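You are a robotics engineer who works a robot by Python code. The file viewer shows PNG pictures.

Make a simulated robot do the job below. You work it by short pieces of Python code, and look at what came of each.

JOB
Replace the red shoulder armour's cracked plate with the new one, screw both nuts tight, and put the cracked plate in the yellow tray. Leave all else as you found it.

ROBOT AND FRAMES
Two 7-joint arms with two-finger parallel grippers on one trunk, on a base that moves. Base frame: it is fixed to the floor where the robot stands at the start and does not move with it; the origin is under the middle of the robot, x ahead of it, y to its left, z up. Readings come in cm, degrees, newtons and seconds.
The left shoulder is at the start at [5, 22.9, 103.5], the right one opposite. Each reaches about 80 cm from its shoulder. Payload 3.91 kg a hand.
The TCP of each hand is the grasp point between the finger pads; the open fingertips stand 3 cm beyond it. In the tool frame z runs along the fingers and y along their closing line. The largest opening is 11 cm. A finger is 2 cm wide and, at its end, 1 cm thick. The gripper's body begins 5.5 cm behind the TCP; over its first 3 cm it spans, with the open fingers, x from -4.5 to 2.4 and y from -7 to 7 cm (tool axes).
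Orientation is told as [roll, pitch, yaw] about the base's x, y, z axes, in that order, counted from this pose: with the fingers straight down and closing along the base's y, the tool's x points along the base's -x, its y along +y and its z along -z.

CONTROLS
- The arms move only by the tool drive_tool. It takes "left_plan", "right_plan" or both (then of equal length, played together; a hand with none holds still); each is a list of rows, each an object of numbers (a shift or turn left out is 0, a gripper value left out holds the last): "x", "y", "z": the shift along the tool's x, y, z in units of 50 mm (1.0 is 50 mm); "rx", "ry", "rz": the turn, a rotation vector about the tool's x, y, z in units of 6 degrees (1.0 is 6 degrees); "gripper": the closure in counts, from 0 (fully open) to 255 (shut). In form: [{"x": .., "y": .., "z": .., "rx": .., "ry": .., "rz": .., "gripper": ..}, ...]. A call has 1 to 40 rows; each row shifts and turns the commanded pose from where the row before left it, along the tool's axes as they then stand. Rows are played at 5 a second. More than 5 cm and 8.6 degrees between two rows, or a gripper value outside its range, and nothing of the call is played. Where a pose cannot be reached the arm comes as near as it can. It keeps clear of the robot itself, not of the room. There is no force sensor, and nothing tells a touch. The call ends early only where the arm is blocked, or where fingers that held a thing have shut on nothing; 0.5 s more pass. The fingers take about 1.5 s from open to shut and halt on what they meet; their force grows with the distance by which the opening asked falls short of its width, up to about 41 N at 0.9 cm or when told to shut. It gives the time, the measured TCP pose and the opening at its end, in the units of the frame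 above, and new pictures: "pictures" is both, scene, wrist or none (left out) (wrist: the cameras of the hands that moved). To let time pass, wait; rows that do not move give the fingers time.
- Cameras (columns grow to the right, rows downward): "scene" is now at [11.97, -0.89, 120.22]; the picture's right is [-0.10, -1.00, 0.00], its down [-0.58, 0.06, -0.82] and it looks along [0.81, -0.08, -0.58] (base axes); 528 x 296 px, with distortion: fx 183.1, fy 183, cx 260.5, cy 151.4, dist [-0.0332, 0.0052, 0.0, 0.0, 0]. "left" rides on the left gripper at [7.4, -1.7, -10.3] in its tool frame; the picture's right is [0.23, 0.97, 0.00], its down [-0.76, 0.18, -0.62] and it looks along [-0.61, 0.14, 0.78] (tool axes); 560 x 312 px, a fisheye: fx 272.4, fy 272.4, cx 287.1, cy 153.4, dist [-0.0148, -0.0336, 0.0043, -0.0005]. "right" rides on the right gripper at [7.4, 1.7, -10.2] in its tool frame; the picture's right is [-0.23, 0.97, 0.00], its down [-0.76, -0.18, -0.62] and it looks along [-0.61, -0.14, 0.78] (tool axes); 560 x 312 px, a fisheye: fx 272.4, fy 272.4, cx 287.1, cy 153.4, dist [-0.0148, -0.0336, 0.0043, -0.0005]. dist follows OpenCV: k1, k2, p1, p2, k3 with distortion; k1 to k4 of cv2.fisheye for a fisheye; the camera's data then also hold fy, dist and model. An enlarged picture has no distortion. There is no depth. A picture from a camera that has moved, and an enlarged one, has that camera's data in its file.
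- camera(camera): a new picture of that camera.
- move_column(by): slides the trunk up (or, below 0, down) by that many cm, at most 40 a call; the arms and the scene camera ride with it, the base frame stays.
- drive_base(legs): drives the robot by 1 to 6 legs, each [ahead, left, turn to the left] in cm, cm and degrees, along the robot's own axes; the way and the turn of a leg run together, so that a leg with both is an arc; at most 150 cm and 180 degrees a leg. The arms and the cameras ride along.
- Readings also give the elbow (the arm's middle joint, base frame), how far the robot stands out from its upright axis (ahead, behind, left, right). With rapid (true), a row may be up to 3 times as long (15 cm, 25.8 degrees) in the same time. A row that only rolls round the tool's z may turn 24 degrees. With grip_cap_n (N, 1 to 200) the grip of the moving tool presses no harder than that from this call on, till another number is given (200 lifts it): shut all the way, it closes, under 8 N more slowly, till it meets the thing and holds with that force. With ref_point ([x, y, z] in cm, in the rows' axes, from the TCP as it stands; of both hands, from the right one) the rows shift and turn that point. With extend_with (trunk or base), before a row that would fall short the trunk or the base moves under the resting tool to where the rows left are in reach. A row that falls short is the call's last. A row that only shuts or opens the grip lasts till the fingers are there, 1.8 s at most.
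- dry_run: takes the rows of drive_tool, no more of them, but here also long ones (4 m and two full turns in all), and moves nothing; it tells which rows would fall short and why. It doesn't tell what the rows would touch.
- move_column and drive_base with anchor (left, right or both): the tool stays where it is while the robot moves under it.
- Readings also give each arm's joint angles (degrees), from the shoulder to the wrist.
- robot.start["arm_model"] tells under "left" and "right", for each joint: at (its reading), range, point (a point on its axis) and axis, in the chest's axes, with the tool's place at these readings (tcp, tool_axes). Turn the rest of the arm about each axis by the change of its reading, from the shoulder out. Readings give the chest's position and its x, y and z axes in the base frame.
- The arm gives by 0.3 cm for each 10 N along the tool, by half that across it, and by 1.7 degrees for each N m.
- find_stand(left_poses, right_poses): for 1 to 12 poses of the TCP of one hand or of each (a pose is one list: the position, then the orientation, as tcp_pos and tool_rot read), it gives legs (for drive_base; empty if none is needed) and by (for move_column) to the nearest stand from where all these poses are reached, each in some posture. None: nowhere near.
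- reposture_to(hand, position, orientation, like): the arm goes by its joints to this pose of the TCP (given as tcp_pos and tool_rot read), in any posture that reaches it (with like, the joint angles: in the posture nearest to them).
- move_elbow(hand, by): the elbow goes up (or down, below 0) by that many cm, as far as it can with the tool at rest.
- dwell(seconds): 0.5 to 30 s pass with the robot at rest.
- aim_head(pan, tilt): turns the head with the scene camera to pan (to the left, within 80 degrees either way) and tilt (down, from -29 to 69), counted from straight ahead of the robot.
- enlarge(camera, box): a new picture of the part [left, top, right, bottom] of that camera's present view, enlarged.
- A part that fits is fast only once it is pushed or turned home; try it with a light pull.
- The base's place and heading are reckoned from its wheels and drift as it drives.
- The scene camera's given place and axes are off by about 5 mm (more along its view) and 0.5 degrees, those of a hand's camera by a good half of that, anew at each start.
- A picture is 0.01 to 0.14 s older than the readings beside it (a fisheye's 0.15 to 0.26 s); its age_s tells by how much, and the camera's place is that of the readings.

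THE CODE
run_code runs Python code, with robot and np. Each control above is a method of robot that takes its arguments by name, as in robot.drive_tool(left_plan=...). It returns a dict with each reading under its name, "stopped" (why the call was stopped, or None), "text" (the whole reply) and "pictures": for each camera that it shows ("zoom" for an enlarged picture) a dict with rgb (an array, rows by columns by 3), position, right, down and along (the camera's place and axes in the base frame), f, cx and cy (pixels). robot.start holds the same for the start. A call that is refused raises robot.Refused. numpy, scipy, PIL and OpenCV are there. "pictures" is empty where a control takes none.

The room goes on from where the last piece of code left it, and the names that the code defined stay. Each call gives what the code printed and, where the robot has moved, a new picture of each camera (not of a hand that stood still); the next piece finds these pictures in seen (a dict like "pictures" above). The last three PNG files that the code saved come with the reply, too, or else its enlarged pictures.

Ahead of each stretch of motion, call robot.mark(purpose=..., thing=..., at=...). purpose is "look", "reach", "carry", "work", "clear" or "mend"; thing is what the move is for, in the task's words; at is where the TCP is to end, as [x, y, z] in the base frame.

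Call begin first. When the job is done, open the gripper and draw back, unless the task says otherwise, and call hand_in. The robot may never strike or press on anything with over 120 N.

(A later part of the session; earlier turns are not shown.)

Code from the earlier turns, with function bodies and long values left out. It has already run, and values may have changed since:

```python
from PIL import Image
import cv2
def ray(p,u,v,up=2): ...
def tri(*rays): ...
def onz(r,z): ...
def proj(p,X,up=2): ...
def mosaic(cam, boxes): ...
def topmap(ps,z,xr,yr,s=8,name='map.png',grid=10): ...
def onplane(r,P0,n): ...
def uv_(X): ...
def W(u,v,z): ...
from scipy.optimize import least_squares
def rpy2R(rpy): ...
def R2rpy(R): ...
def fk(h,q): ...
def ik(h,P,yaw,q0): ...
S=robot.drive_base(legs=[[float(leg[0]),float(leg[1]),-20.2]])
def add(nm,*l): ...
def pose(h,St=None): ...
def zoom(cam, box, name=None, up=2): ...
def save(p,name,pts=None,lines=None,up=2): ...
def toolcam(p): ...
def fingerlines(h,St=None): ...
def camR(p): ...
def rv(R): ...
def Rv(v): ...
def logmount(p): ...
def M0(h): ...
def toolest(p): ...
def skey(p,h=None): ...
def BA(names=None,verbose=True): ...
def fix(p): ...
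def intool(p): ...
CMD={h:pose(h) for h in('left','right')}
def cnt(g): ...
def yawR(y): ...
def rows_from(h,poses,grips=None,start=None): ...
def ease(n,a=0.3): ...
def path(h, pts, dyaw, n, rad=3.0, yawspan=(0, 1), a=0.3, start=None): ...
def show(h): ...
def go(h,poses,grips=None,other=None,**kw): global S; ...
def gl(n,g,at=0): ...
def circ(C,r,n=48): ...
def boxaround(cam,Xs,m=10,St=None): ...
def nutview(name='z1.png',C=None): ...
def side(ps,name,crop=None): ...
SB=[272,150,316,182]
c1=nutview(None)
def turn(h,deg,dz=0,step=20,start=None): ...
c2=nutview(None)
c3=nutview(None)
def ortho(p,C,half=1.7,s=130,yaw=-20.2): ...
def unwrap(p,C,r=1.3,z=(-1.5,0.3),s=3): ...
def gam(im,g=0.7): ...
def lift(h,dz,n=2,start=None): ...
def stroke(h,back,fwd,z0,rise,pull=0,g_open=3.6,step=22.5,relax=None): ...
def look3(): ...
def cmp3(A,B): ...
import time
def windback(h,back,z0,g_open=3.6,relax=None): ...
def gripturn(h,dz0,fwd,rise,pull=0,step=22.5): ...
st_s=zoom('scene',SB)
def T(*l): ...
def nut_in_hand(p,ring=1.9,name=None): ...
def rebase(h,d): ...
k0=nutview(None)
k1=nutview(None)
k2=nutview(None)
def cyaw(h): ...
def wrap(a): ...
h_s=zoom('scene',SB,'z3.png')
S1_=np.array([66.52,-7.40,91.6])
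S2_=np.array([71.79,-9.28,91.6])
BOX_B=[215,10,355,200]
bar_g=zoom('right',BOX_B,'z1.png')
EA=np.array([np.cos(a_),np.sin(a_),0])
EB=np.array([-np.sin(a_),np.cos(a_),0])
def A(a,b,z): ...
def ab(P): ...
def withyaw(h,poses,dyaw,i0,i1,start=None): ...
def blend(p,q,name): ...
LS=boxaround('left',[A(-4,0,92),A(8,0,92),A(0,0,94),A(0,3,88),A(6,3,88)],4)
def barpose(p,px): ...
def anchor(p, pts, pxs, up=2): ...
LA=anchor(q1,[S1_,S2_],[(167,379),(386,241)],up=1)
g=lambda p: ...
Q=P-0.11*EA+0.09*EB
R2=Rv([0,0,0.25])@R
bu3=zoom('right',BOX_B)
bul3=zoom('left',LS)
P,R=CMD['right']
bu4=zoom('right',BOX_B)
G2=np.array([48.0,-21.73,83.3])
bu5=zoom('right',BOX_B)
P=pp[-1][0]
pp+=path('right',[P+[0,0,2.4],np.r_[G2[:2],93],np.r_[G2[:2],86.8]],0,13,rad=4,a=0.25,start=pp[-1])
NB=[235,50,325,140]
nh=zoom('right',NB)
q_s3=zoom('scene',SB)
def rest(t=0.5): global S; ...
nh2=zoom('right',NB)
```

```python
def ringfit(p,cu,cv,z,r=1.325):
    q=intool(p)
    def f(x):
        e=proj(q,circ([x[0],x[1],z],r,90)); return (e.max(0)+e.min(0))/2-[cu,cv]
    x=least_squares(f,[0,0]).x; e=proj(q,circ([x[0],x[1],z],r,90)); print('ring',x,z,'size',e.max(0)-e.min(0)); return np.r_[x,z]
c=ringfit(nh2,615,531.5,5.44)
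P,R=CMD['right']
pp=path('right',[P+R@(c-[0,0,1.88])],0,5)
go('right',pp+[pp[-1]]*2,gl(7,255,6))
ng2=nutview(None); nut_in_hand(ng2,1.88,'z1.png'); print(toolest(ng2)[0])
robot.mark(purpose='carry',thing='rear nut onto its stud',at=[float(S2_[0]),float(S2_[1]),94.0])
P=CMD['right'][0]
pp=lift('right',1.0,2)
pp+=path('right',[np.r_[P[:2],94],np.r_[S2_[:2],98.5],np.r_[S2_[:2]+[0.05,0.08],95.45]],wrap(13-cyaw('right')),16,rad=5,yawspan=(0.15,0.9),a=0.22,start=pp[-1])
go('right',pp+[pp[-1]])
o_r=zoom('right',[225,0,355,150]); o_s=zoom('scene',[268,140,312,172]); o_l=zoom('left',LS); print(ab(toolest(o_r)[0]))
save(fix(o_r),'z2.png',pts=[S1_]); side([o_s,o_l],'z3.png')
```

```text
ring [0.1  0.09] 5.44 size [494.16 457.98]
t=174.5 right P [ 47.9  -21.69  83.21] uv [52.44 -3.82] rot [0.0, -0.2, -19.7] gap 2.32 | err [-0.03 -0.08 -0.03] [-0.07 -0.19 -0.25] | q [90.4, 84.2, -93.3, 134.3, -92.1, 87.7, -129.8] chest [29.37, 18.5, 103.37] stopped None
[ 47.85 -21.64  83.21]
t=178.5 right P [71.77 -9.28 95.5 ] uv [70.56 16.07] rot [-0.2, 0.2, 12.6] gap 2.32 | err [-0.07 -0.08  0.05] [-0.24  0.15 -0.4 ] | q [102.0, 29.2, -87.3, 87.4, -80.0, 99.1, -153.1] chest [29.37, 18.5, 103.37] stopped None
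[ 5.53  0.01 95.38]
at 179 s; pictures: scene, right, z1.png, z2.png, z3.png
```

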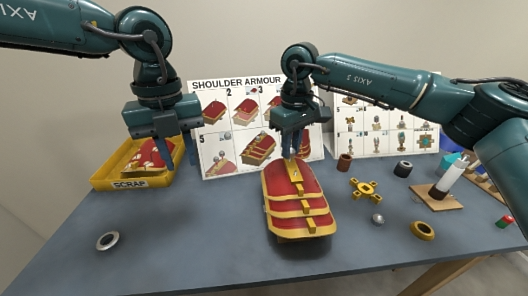

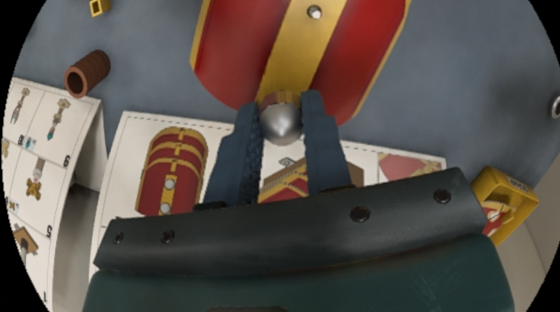

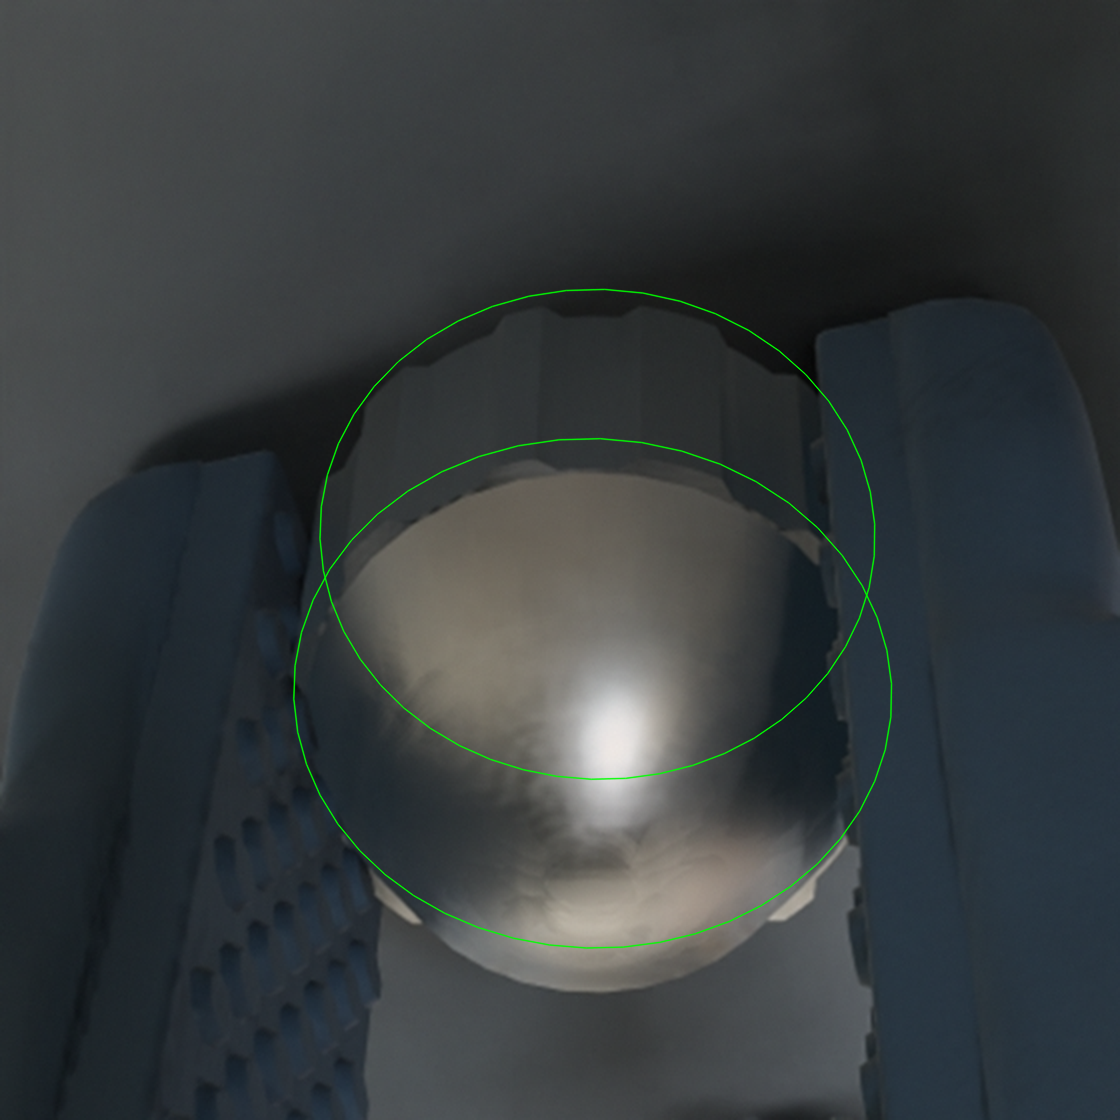

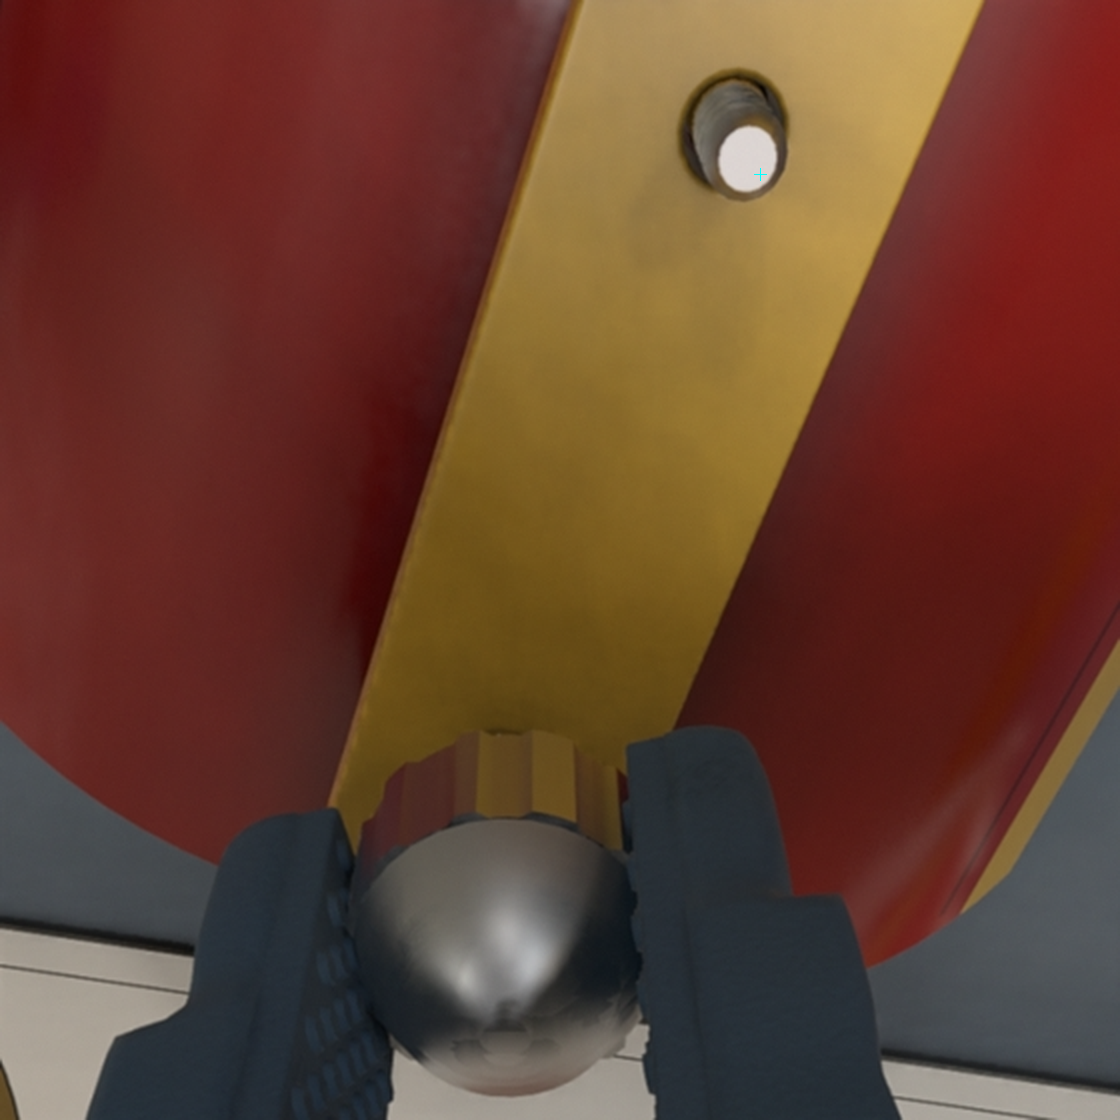

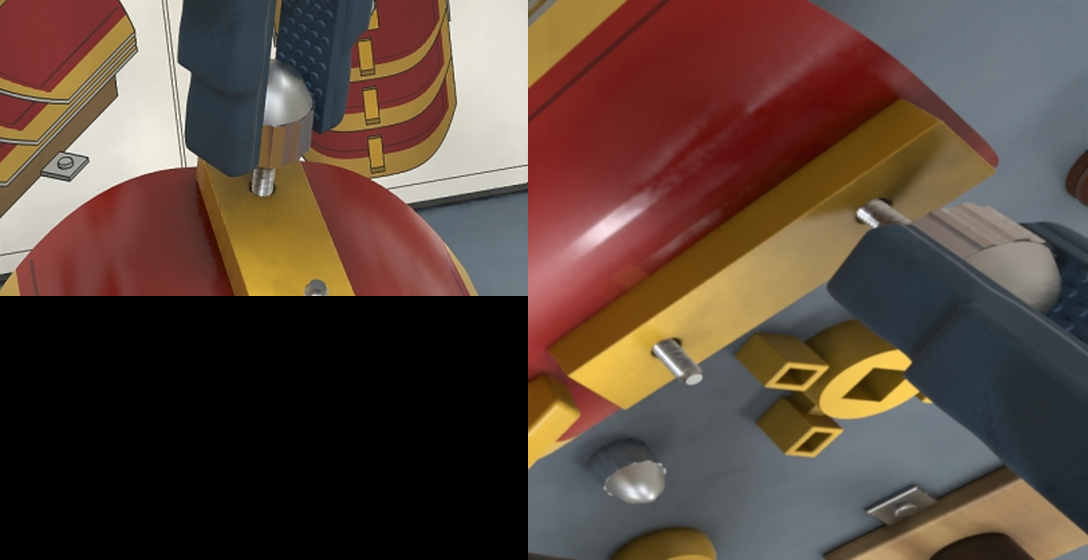

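```python
def tool_from(p,pts,pxs,up=2):
    q=anchor(p,pts,pxs,up); P,R=toolest(p); return P+q['position']-fix(p)['position'],R
Pt,Rt=tool_from(o_r,[S1_],[(748,158)]); print(ab(Pt),R2rpy(Rt)); nb=Pt+Rt@np.array([-0.04,0,3.22]); print('nut bottom',ab(nb))
o_l2=dict(LA); o_l2['rgb']=o_l['rgb']
save(o_l2,'z1.png',lines=[circ(np.r_[S2_[:2],nb[2]],1.325),circ(np.r_[S2_[:2],nb[2]+1.42],1.325)],pts=[S1_])
oS=anchor(o_s,[S1_],[(316,285)],up=1)
save(oS,'z2.png',lines=[circ(np.r_[S2_[:2],nb[2]],1.325),circ(np.r_[S2_[:2],nb[2]+1.42],1.325)],pts=[S1_])
```

```text
anchor [[0.1  0.09 0.02]]
[ 5.6   0.13 95.41] [-0.18  0.11 12.67]
nut bottom [ 5.63  0.14 92.19]
anchor [[ 0.   -0.02  0.02]]
at 179 s; pictures: z1.png, z2.png
```

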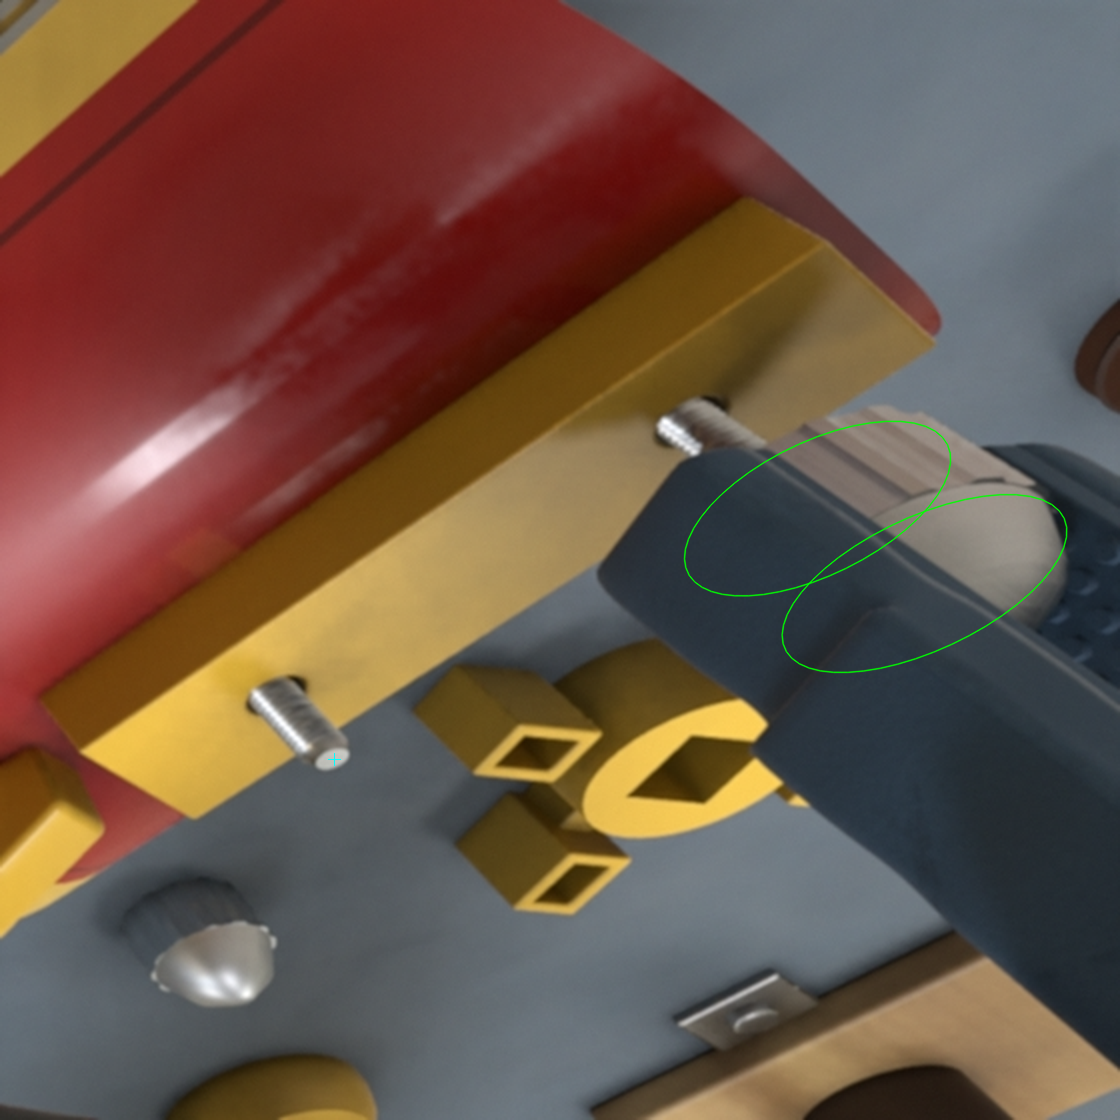

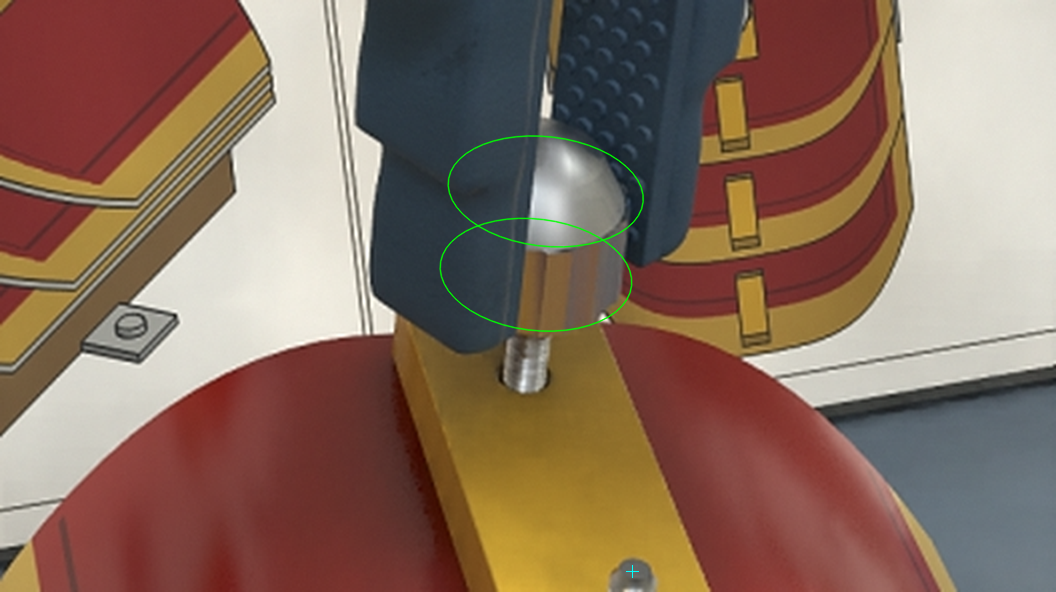

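```python
P,R=CMD['right']; Q=P-0.13*EB-0.02*EA
pp=[(Q+[0,0,-dz],R) for dz in (0.15,0.45,0.8,1.15,1.45,1.62,1.62)]
go('right',pp)
o2=zoom('right',[225,0,355,150]); print(ab(toolest(o2)[0])); os2=zoom('scene',SB); ol2=zoom('left',LS); nv=[nutview(None)]
side([o_r,o2],'z1.png'); side([st_s,os2],'z2.png'); side([ol2],'z3.png')
```

```text
t=180.0 right P [71.75 -9.38 94.15] uv [70.58 15.97] rot [0.0, -0.1, 12.7] gap 2.32 | err [-0.03 -0.06  0.32] [ 0.02 -0.1  -0.3 ] | q [100.6, 29.9, -87.7, 88.3, -81.0, 97.8, -153.1] chest [29.32, 18.55, 103.38] stopped None
[ 5.56 -0.14 94.13]
at 180 s; pictures: scene, right, z1.png, z2.png, z3.png
```

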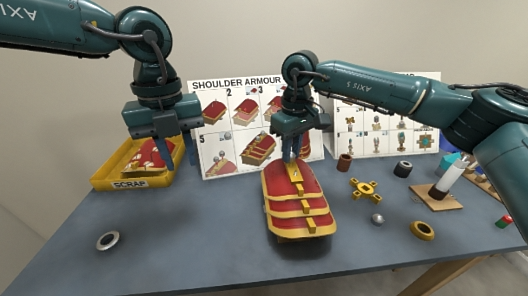

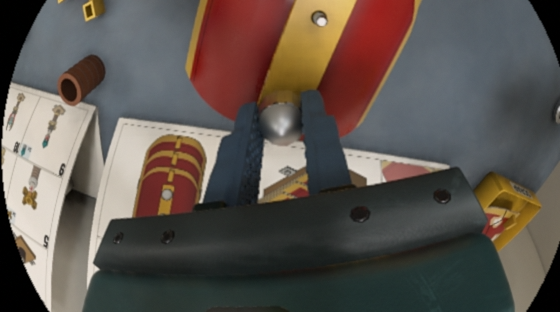

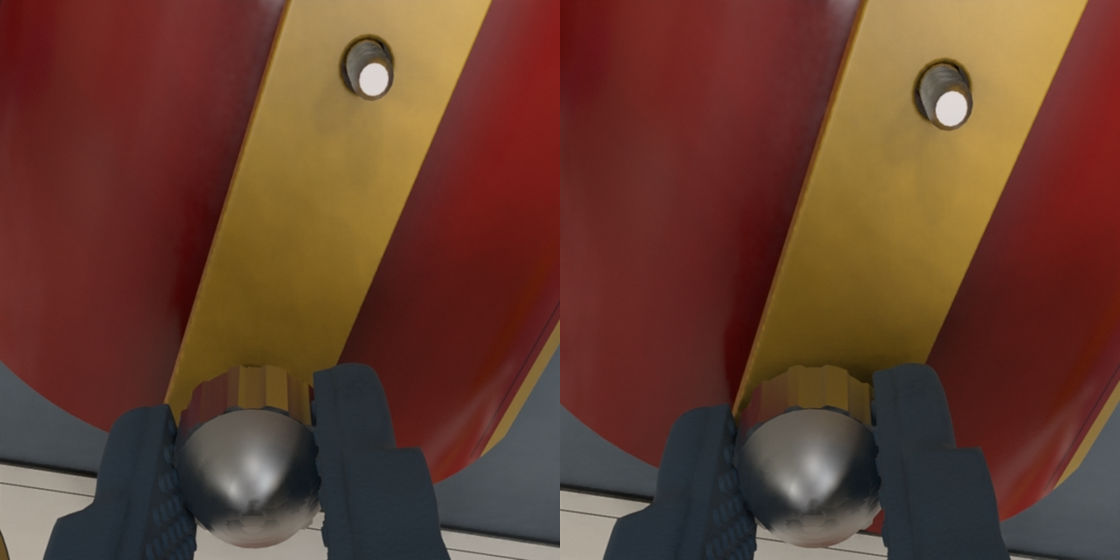

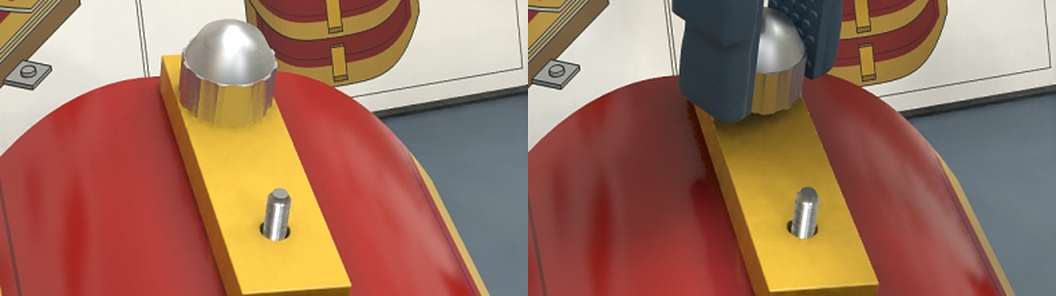

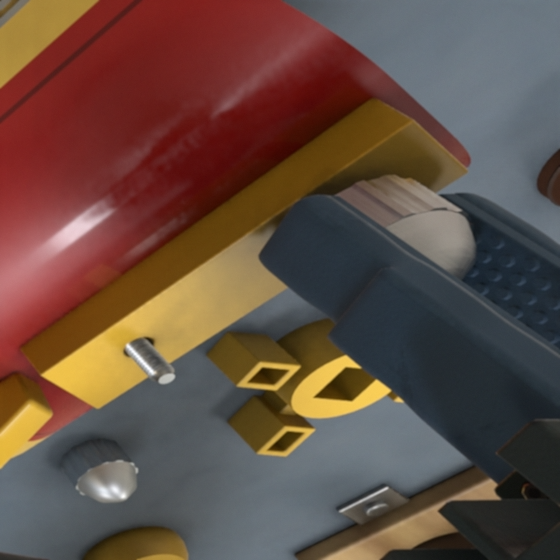

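```python
robot.mark(purpose='work',thing='rear nut: screw tight',at=[float(S2_[0]),float(S2_[1]),93.6])
pp=turn('right',-20,0,step=10); pp+=turn('right',-300,-0.06,step=22,start=pp[-1])
go('right',pp+[pp[-1]]); z0=toolest(nutview(None))[0]; nv.append(nutview(None)); la=zoom('left',LS); sa=zoom('scene',SB)
pp=lift('right',0.55,2); go('right',pp+[pp[-1]]); z1=toolest(nutview(None))[0]; nv.append(nutview(None)); lb=zoom('left',LS); sb=zoom('scene',SB)
print(ab(z0),ab(z1)); side(nv,'z1.png'); side([ol2,la,lb],'z2.png'); side([sa,sb],'z3.png')
```

```text
t=183.7 right P [71.84 -9.44 93.98] uv [70.68 15.95] rot [0.0, 0.1, 52.9] gap 2.32 | err [ 0.06 -0.12  0.21] [-0.08  0.06 -0.1 ] | q [117.2, 27.3, -111.6, 88.3, -65.6, 83.1, 162.3] chest [29.34, 18.51, 103.39] stopped None
t=184.3 right P [71.85 -9.44 93.98] uv [70.69 15.95] rot [0.1, 0.1, 52.9] gap 2.32 | err [ 0.07 -0.12 -0.34] [-0.02  0.14 -0.1 ] | q [117.2, 27.3, -111.6, 88.3, -65.5, 83.2, 162.2] chest [29.38, 18.5, 103.37] stopped None
[ 5.59 -0.1  94.  ] [ 5.63 -0.09 93.98]
at 184 s; pictures: scene, right, z1.png, z2.png, z3.png
```

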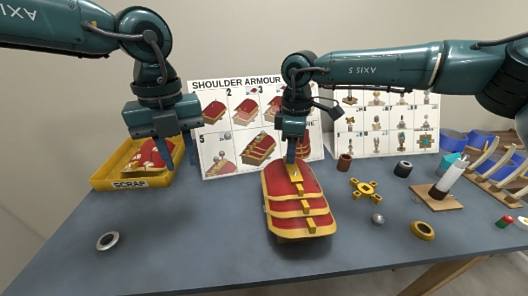

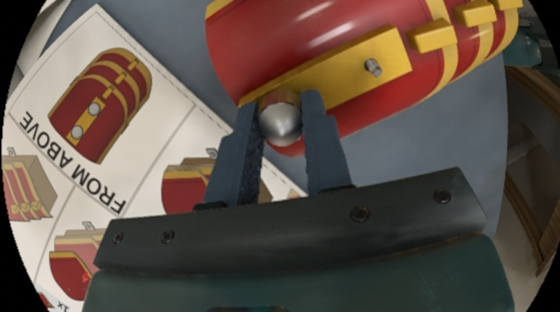

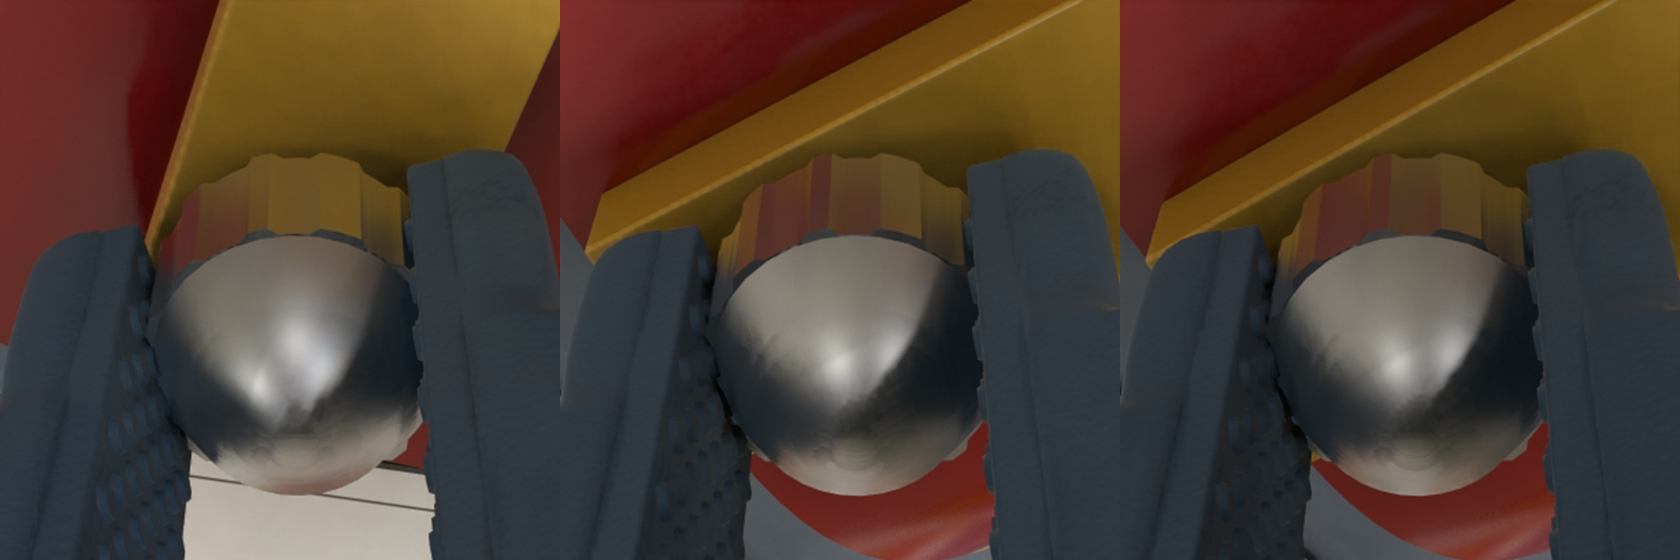

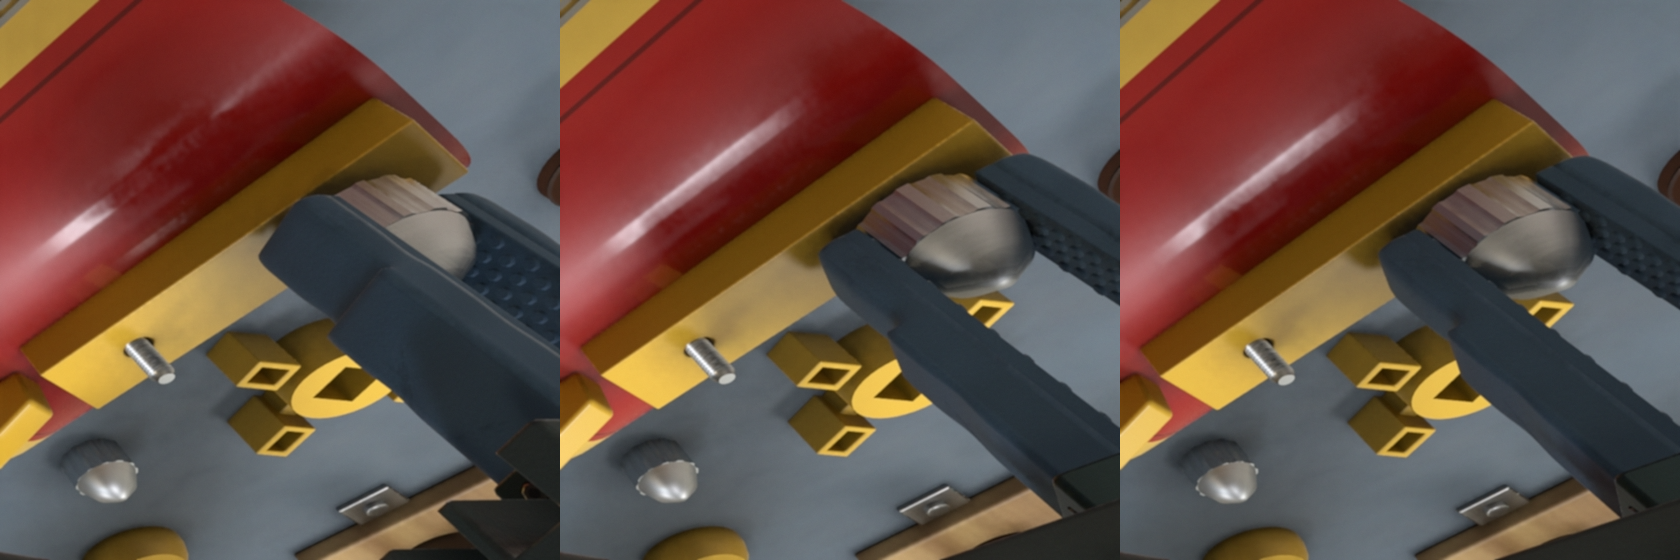

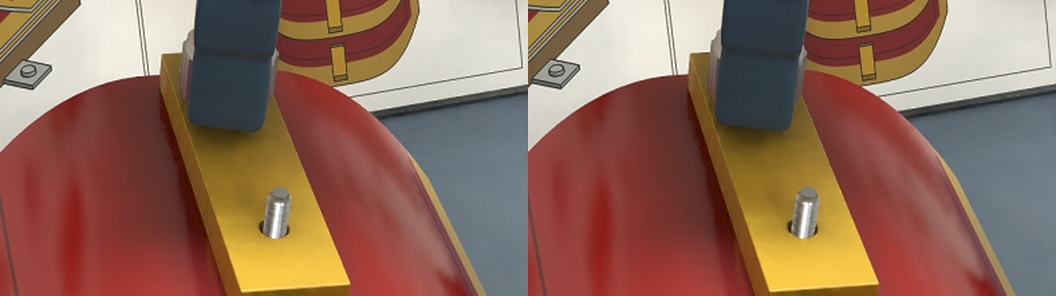

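```python
windback('right',320,93.98,relax=93.98); rest()
w=nutview(None); save(intool(w),'z1.png',lines=[circ([0,0,1.88],1.325),circ([0,0,3.3],1.325)]); print(ab(toolest(w)[0]))
side([st_s,zoom('scene',SB)],'z2.png')
```

```text
t=188.2 right P [71.73 -9.56 93.93] uv [70.62 15.8 ] rot [0.2, -0.1, 13.3] gap 3.61 | err [-0.05 -0.24 -0.05] [ 0.22 -0.05  0.3 ] | q [100.8, 30.0, -88.1, 88.3, -80.8, 97.4, -154.0] chest [29.36, 18.49, 103.38] stopped None
[ 5.57 -0.1  93.9 ]
at 189 s; pictures: scene, right, z1.png, z2.png
```

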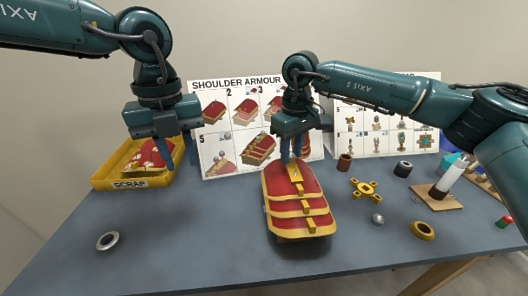

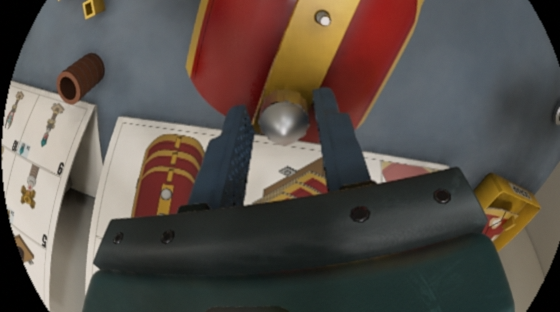

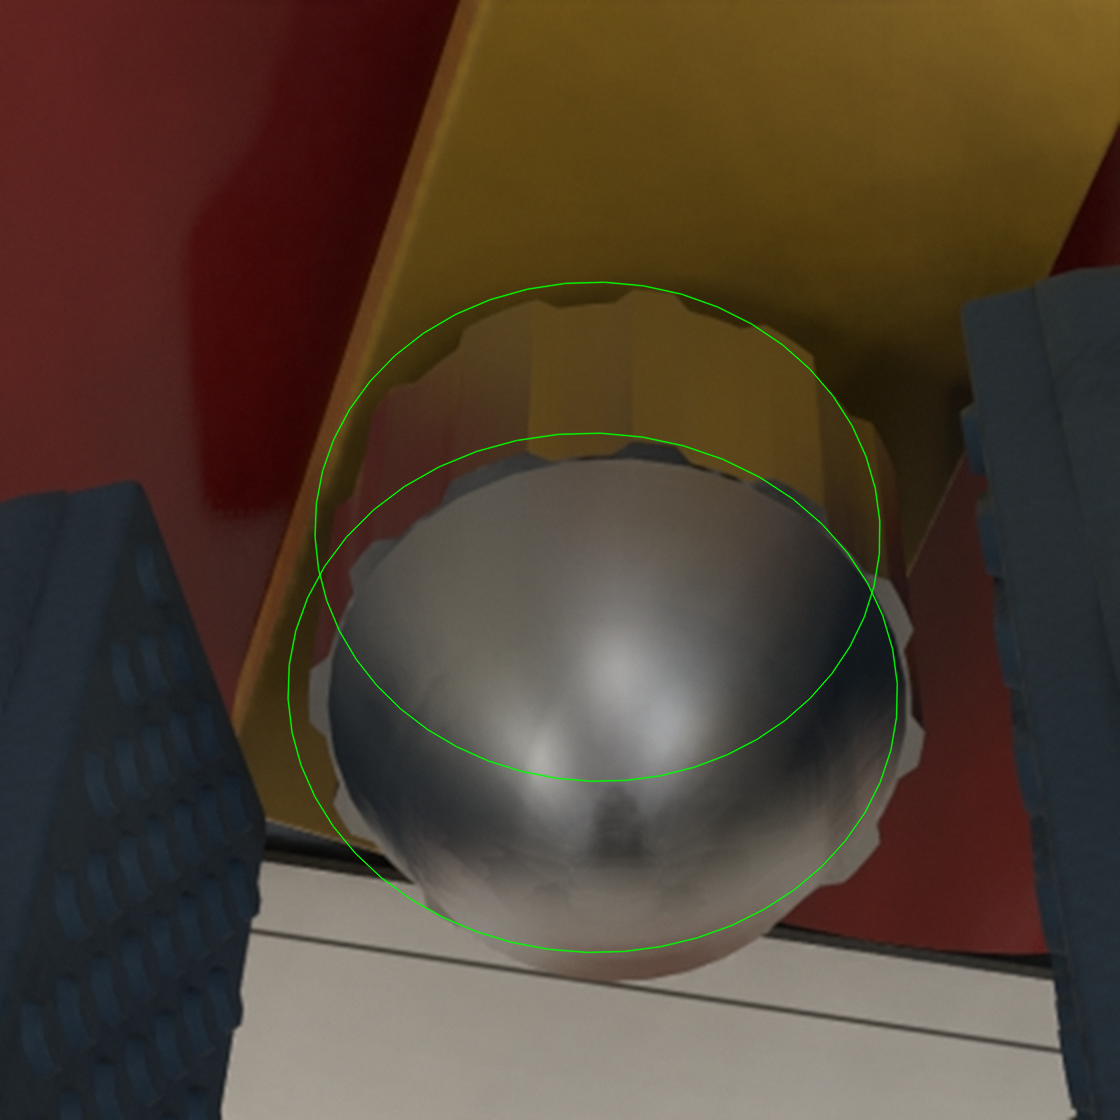

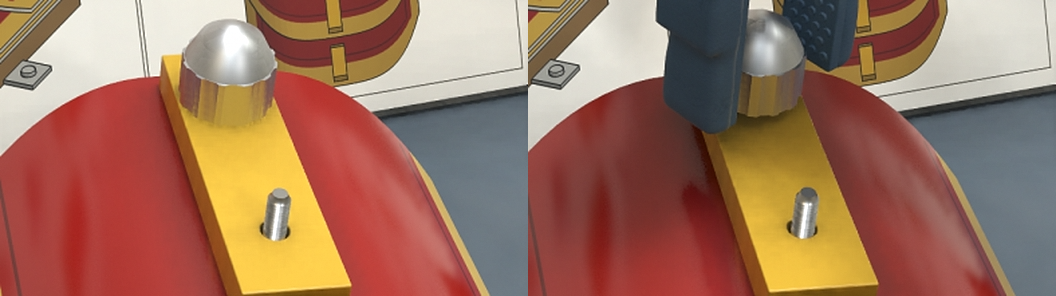

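```python
def grip_at(d=(0,0,0)):
    P,R=CMD['right']; p=(P+R@np.array(d,float),R)
    if np.abs(d).max()>0: go('right',[p,p],[None,255])
    else: go('right',[p],[255])
    return nutview(None)
def screw(deg,step=22):
    pp=turn('right',-deg,-0.1*deg/360,step=step); go('right',pp+[pp[-1]])
    p=nutview(None); print('  tool',ab(toolest(p)[0])); return p
v=[grip_at((-0.01,0.10,-0.04))]; v.append(screw(320))
windback('right',320,CMD['right'][0][2])
v.append(grip_at()); v.append(screw(320))
def grid(ps,name,cols=2):
    ims=[p['rgb'] for p in ps]; Image.fromarray(np.vstack([np.hstack(ims[i:i+cols]) for i in range(0,len(ims),cols)])).save(name)
grid(v,'z1.png'); lc=zoom('left',LS); side([la,lc],'z2.png')
```

```text
t=189.3 right P [71.74 -9.33 93.95] uv [70.55 16.02] rot [0.1, 0.1, 13.1] gap 2.32 | err [-0.02 -0.11 -0.07] [0.07 0.12 0.1 ] | q [100.9, 29.8, -88.1, 88.4, -80.7, 97.5, -153.5] chest [29.37, 18.49, 103.38] stopped None
t=192.8 right P [71.78 -9.34 93.92] uv [70.59 16.02] rot [-0.1, 0.0, 52.7] gap 2.31 | err [ 0.02 -0.12 -0.01] [-0.06 -0.08 -0.3 ] | q [117.5, 27.2, -112.0, 88.4, -65.4, 82.8, 162.5] chest [29.35, 18.5, 103.38] stopped None
  tool [ 5.57 -0.05 93.94]
t=196.5 right P [71.74 -9.3  93.91] uv [70.54 16.04] rot [-0.1, 0.2, 13.5] gap 3.63 | err [-0.02 -0.08 -0.02] [-0.14  0.17  0.5 ] | q [100.6, 29.7, -87.9, 88.2, -81.0, 97.8, -153.8] chest [29.36, 18.5, 103.39] stopped None
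t=197.2 right P [71.74 -9.3  93.92] uv [70.54 16.04] rot [0.1, 0.1, 13.1] gap 2.36 | err [-0.02 -0.08 -0.01] [0.07 0.12 0.1 ] | q [100.5, 29.8, -87.9, 88.2, -80.9, 97.6, -153.6] chest [29.36, 18.5, 103.39] stopped None
t=200.6 right P [71.7  -9.32 93.73] uv [70.51 16.01] rot [0.2, 0.2, 53.1] gap 2.3 | err [-0.06 -0.1  -0.11] [-0.04  0.28  0.1 ] | q [116.4, 27.4, -110.9, 88.2, -66.3, 83.6, 162.4] chest [29.35, 18.51, 103.45] stopped None
  tool [ 5.54 -0.05 93.78]
at 201 s; pictures: scene, right, z1.png, z2.png
```

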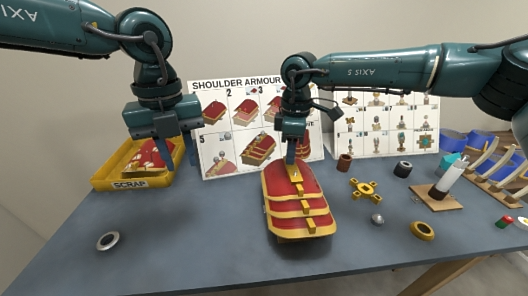

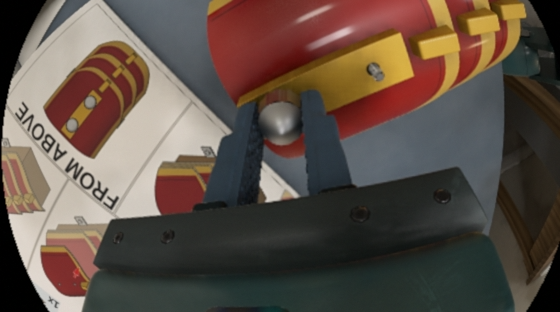

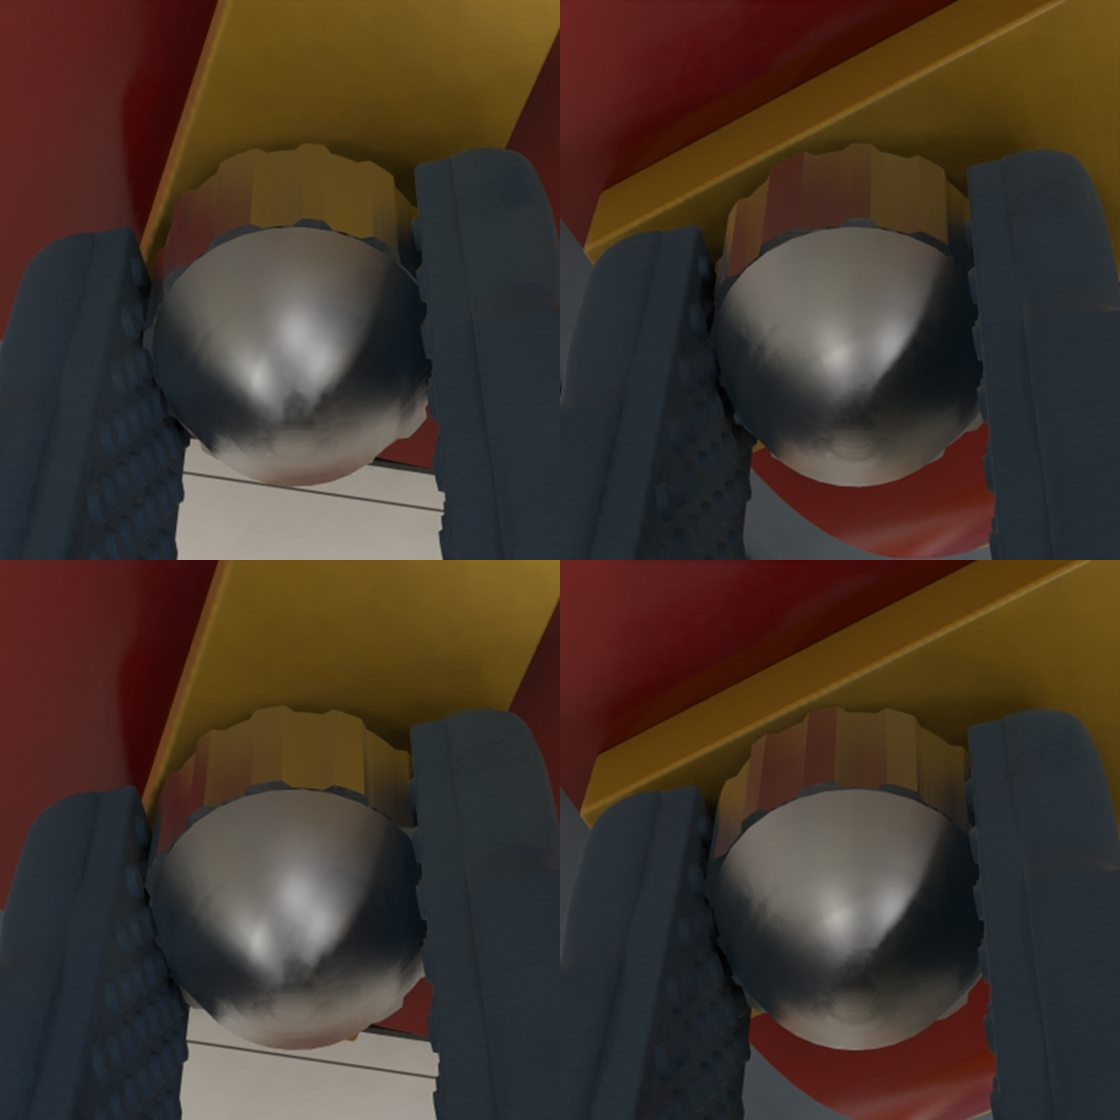

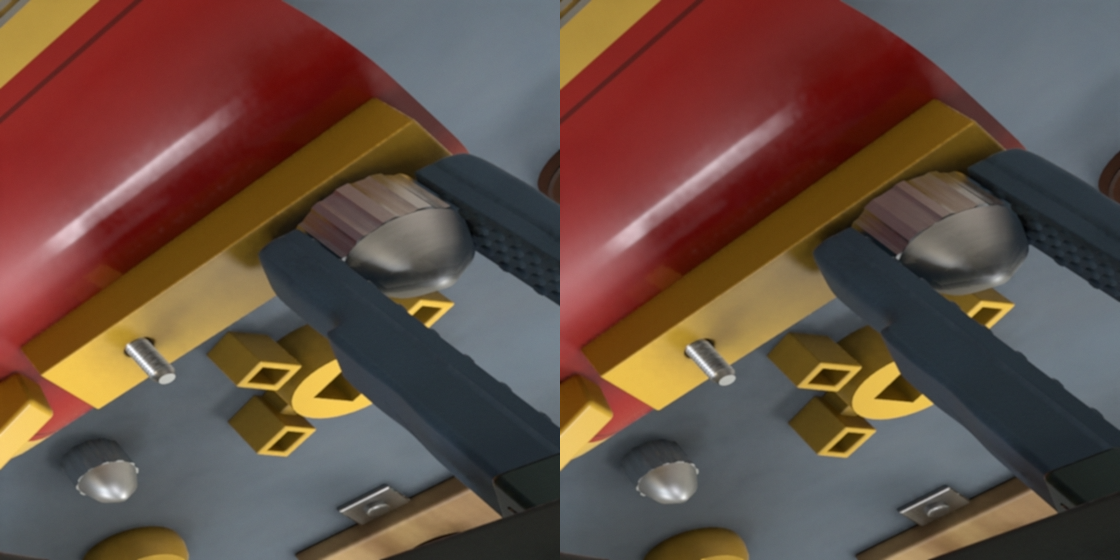

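```python
windback('right',320,CMD['right'][0][2])
sc3=zoom('scene',SB)
v=[grip_at()]; v.append(screw(320)); ld=zoom('left',LS)
grid(v,'z1.png'); side([st_s,sc3],'z2.png'); side([lc,ld],'z3.png')
```

```text
t=204.7 right P [71.65 -9.35 93.68] uv [70.47 15.97] rot [0.1, -0.3, 13.3] gap 3.64 | err [-0.11 -0.13 -0.16] [ 0.17 -0.27  0.3 ] | q [100.2, 30.1, -87.7, 88.8, -81.2, 97.3, -153.6] chest [29.37, 18.5, 103.38] stopped None
t=205.2 right P [71.65 -9.32 93.68] uv [70.46 15.99] rot [-0.1, 0.1, 13.4] gap 2.39 | err [-0.11 -0.1  -0.16] [-0.12  0.07  0.4 ] | q [100.4, 29.8, -87.9, 88.6, -81.3, 97.7, -153.6] chest [29.37, 18.5, 103.38] stopped None
t=208.7 right P [71.81 -9.29 93.76] uv [70.6  16.08] rot [-0.1, 0.0, 52.8] gap 2.33 | err [ 0.05 -0.07  0.01] [-0.06 -0.08 -0.2 ] | q [116.0, 27.6, -110.4, 88.5, -66.8, 83.5, 162.9] chest [29.37, 18.68, 103.35] stopped None
  tool [ 5.6   0.03 93.77]
at 209 s; pictures: scene, z1.png, z2.png, z3.png
```

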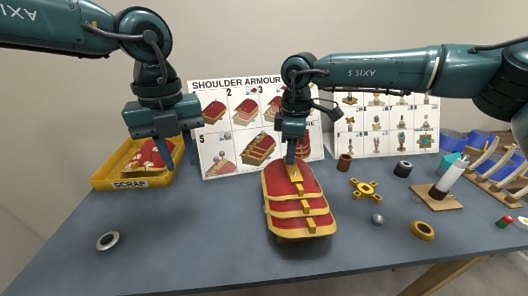

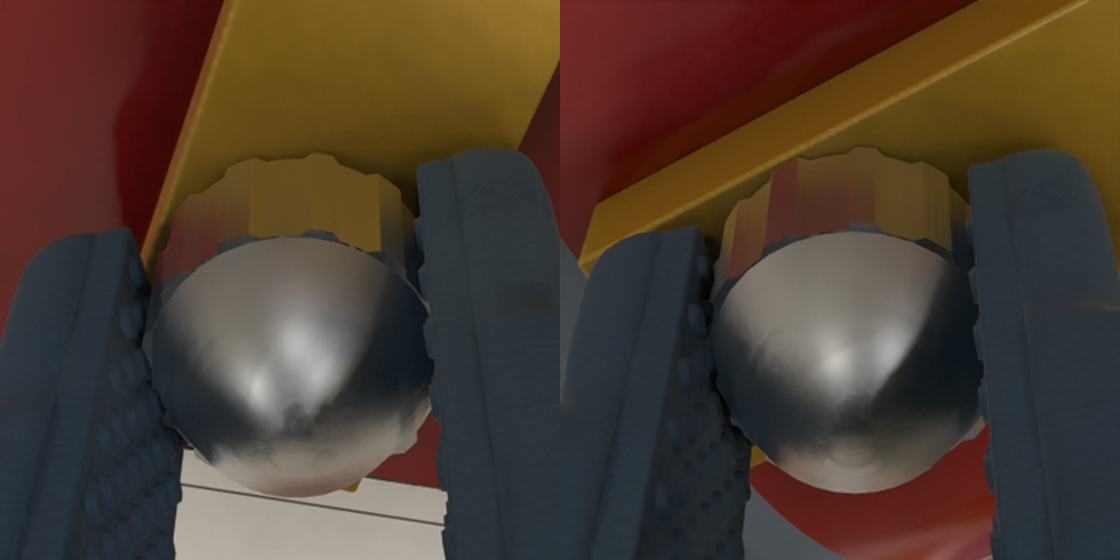

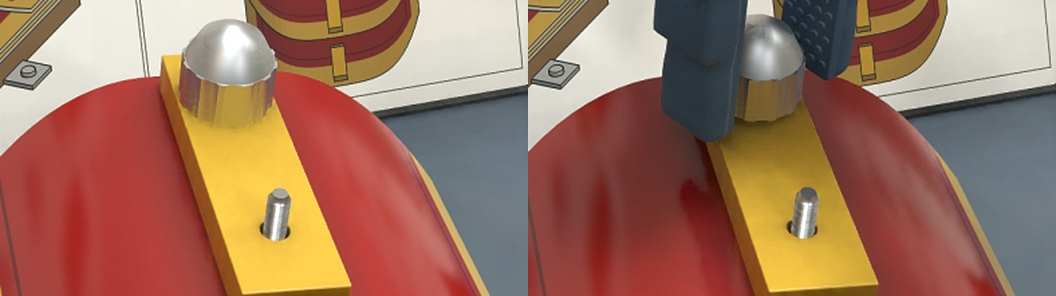

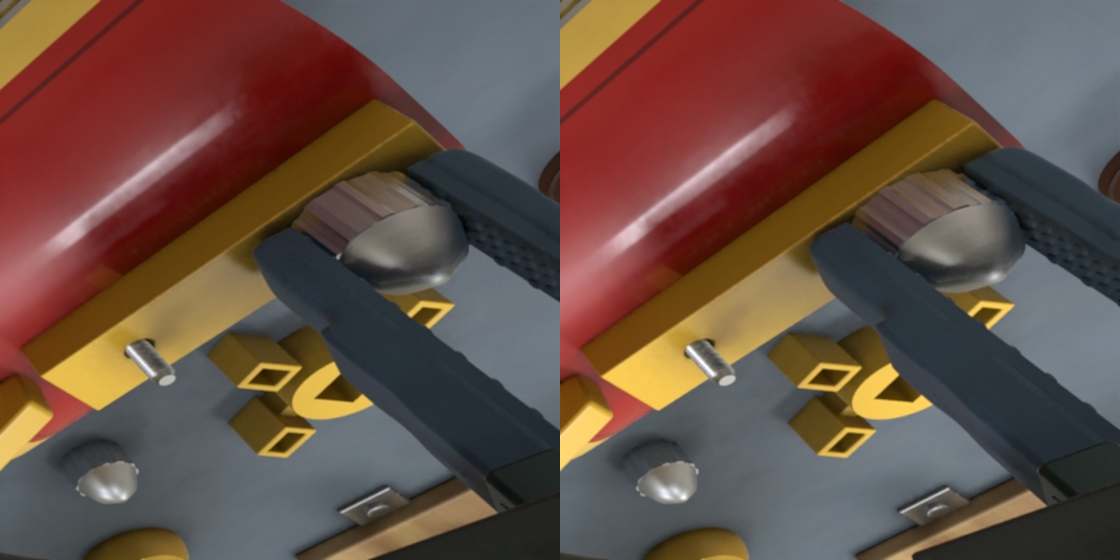

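```python
def phase(p):
    q=intool(p); im=p['rgb'].astype(np.float32); sig=cv2.GaussianBlur((im[...,2]-im[...,0])/(im.sum(2)+30),(0,0),0.8)
    th=np.radians(np.arange(-32,58,1.0)); best=(0,0,0)
    for z in np.arange(1.55,2.25,0.02):
        uv=proj(q,np.stack([1.29*np.cos(th),1.29*np.sin(th),0*th+z],1),1).astype(np.float32)
        s=cv2.remap(sig,uv[None,:,0],uv[None,:,1],cv2.INTER_LINEAR)[0]; s=s-np.polyval(np.polyfit(th,s,1),th)
        c=(s*np.exp(12j*th)).mean()
        if abs(c)>best[0]: best=(abs(c),np.degrees(np.angle(c))/12%30,z)
    return np.round(best,3)
print([phase(p) for p in nv+v+[k0,k1,k2,c1,c2,c3]])
windback('right',320,CMD['right'][0][2]); sc4=zoom('scene',SB); side([st_s,sc4],'z2.png')
v=[grip_at()]; v.append(screw(140)); print([phase(p) for p in v]); grid(v,'z1.png')
```

```text
[array([ 0.06, 29.62,  1.71]), array([ 0.05, 29.84,  1.71]), array([ 0.06, 29.73,  1.71]), array([ 0.08, 21.67,  1.69]), array([ 0.06, 16.02,  1.77]), array([0.06, 2.9 , 1.73]), array([0.07, 1.17, 1.71]), array([ 0.06, 12.3 ,  1.81]), array([0.06, 5.5 , 1.77]), array([0.07, 4.78, 1.79]), array([0.07, 0.52, 1.75])]
t=212.4 right P [71.77 -9.35 93.65] uv [70.58 16.01] rot [0.0, -0.1, 13.2] gap 3.6 | err [ 0.01 -0.13 -0.1 ] [ 0.02 -0.1   0.2 ] | q [100.4, 29.9, -88.4, 88.5, -81.1, 97.0, -153.7] chest [29.39, 18.68, 103.37] stopped None
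t=212.9 right P [71.77 -9.32 93.66] uv [70.57 16.04] rot [0.0, -0.1, 13.2] gap 2.4 | err [ 0.01 -0.1  -0.09] [ 0.02 -0.1   0.2 ] | q [100.4, 29.9, -88.3, 88.5, -81.1, 97.0, -153.7] chest [29.38, 18.68, 103.37] stopped None
t=214.7 right P [71.72 -9.35 93.62] uv [70.54 15.99] rot [0.0, 0.0, -126.8] gap 2.29 | err [-0.04 -0.13 -0.09] [0.  0.  0.2] | q [105.6, 29.8, -95.6, 88.6, -76.5, 92.5, -14.5] chest [29.39, 18.67, 103.33] stopped None
  tool [ 5.53 -0.07 93.55]
[array([0.06, 4.78, 1.73]), array([ 0.05, 29.33,  1.73])]
at 215 s; pictures: scene, right, z2.png, z1.png
```

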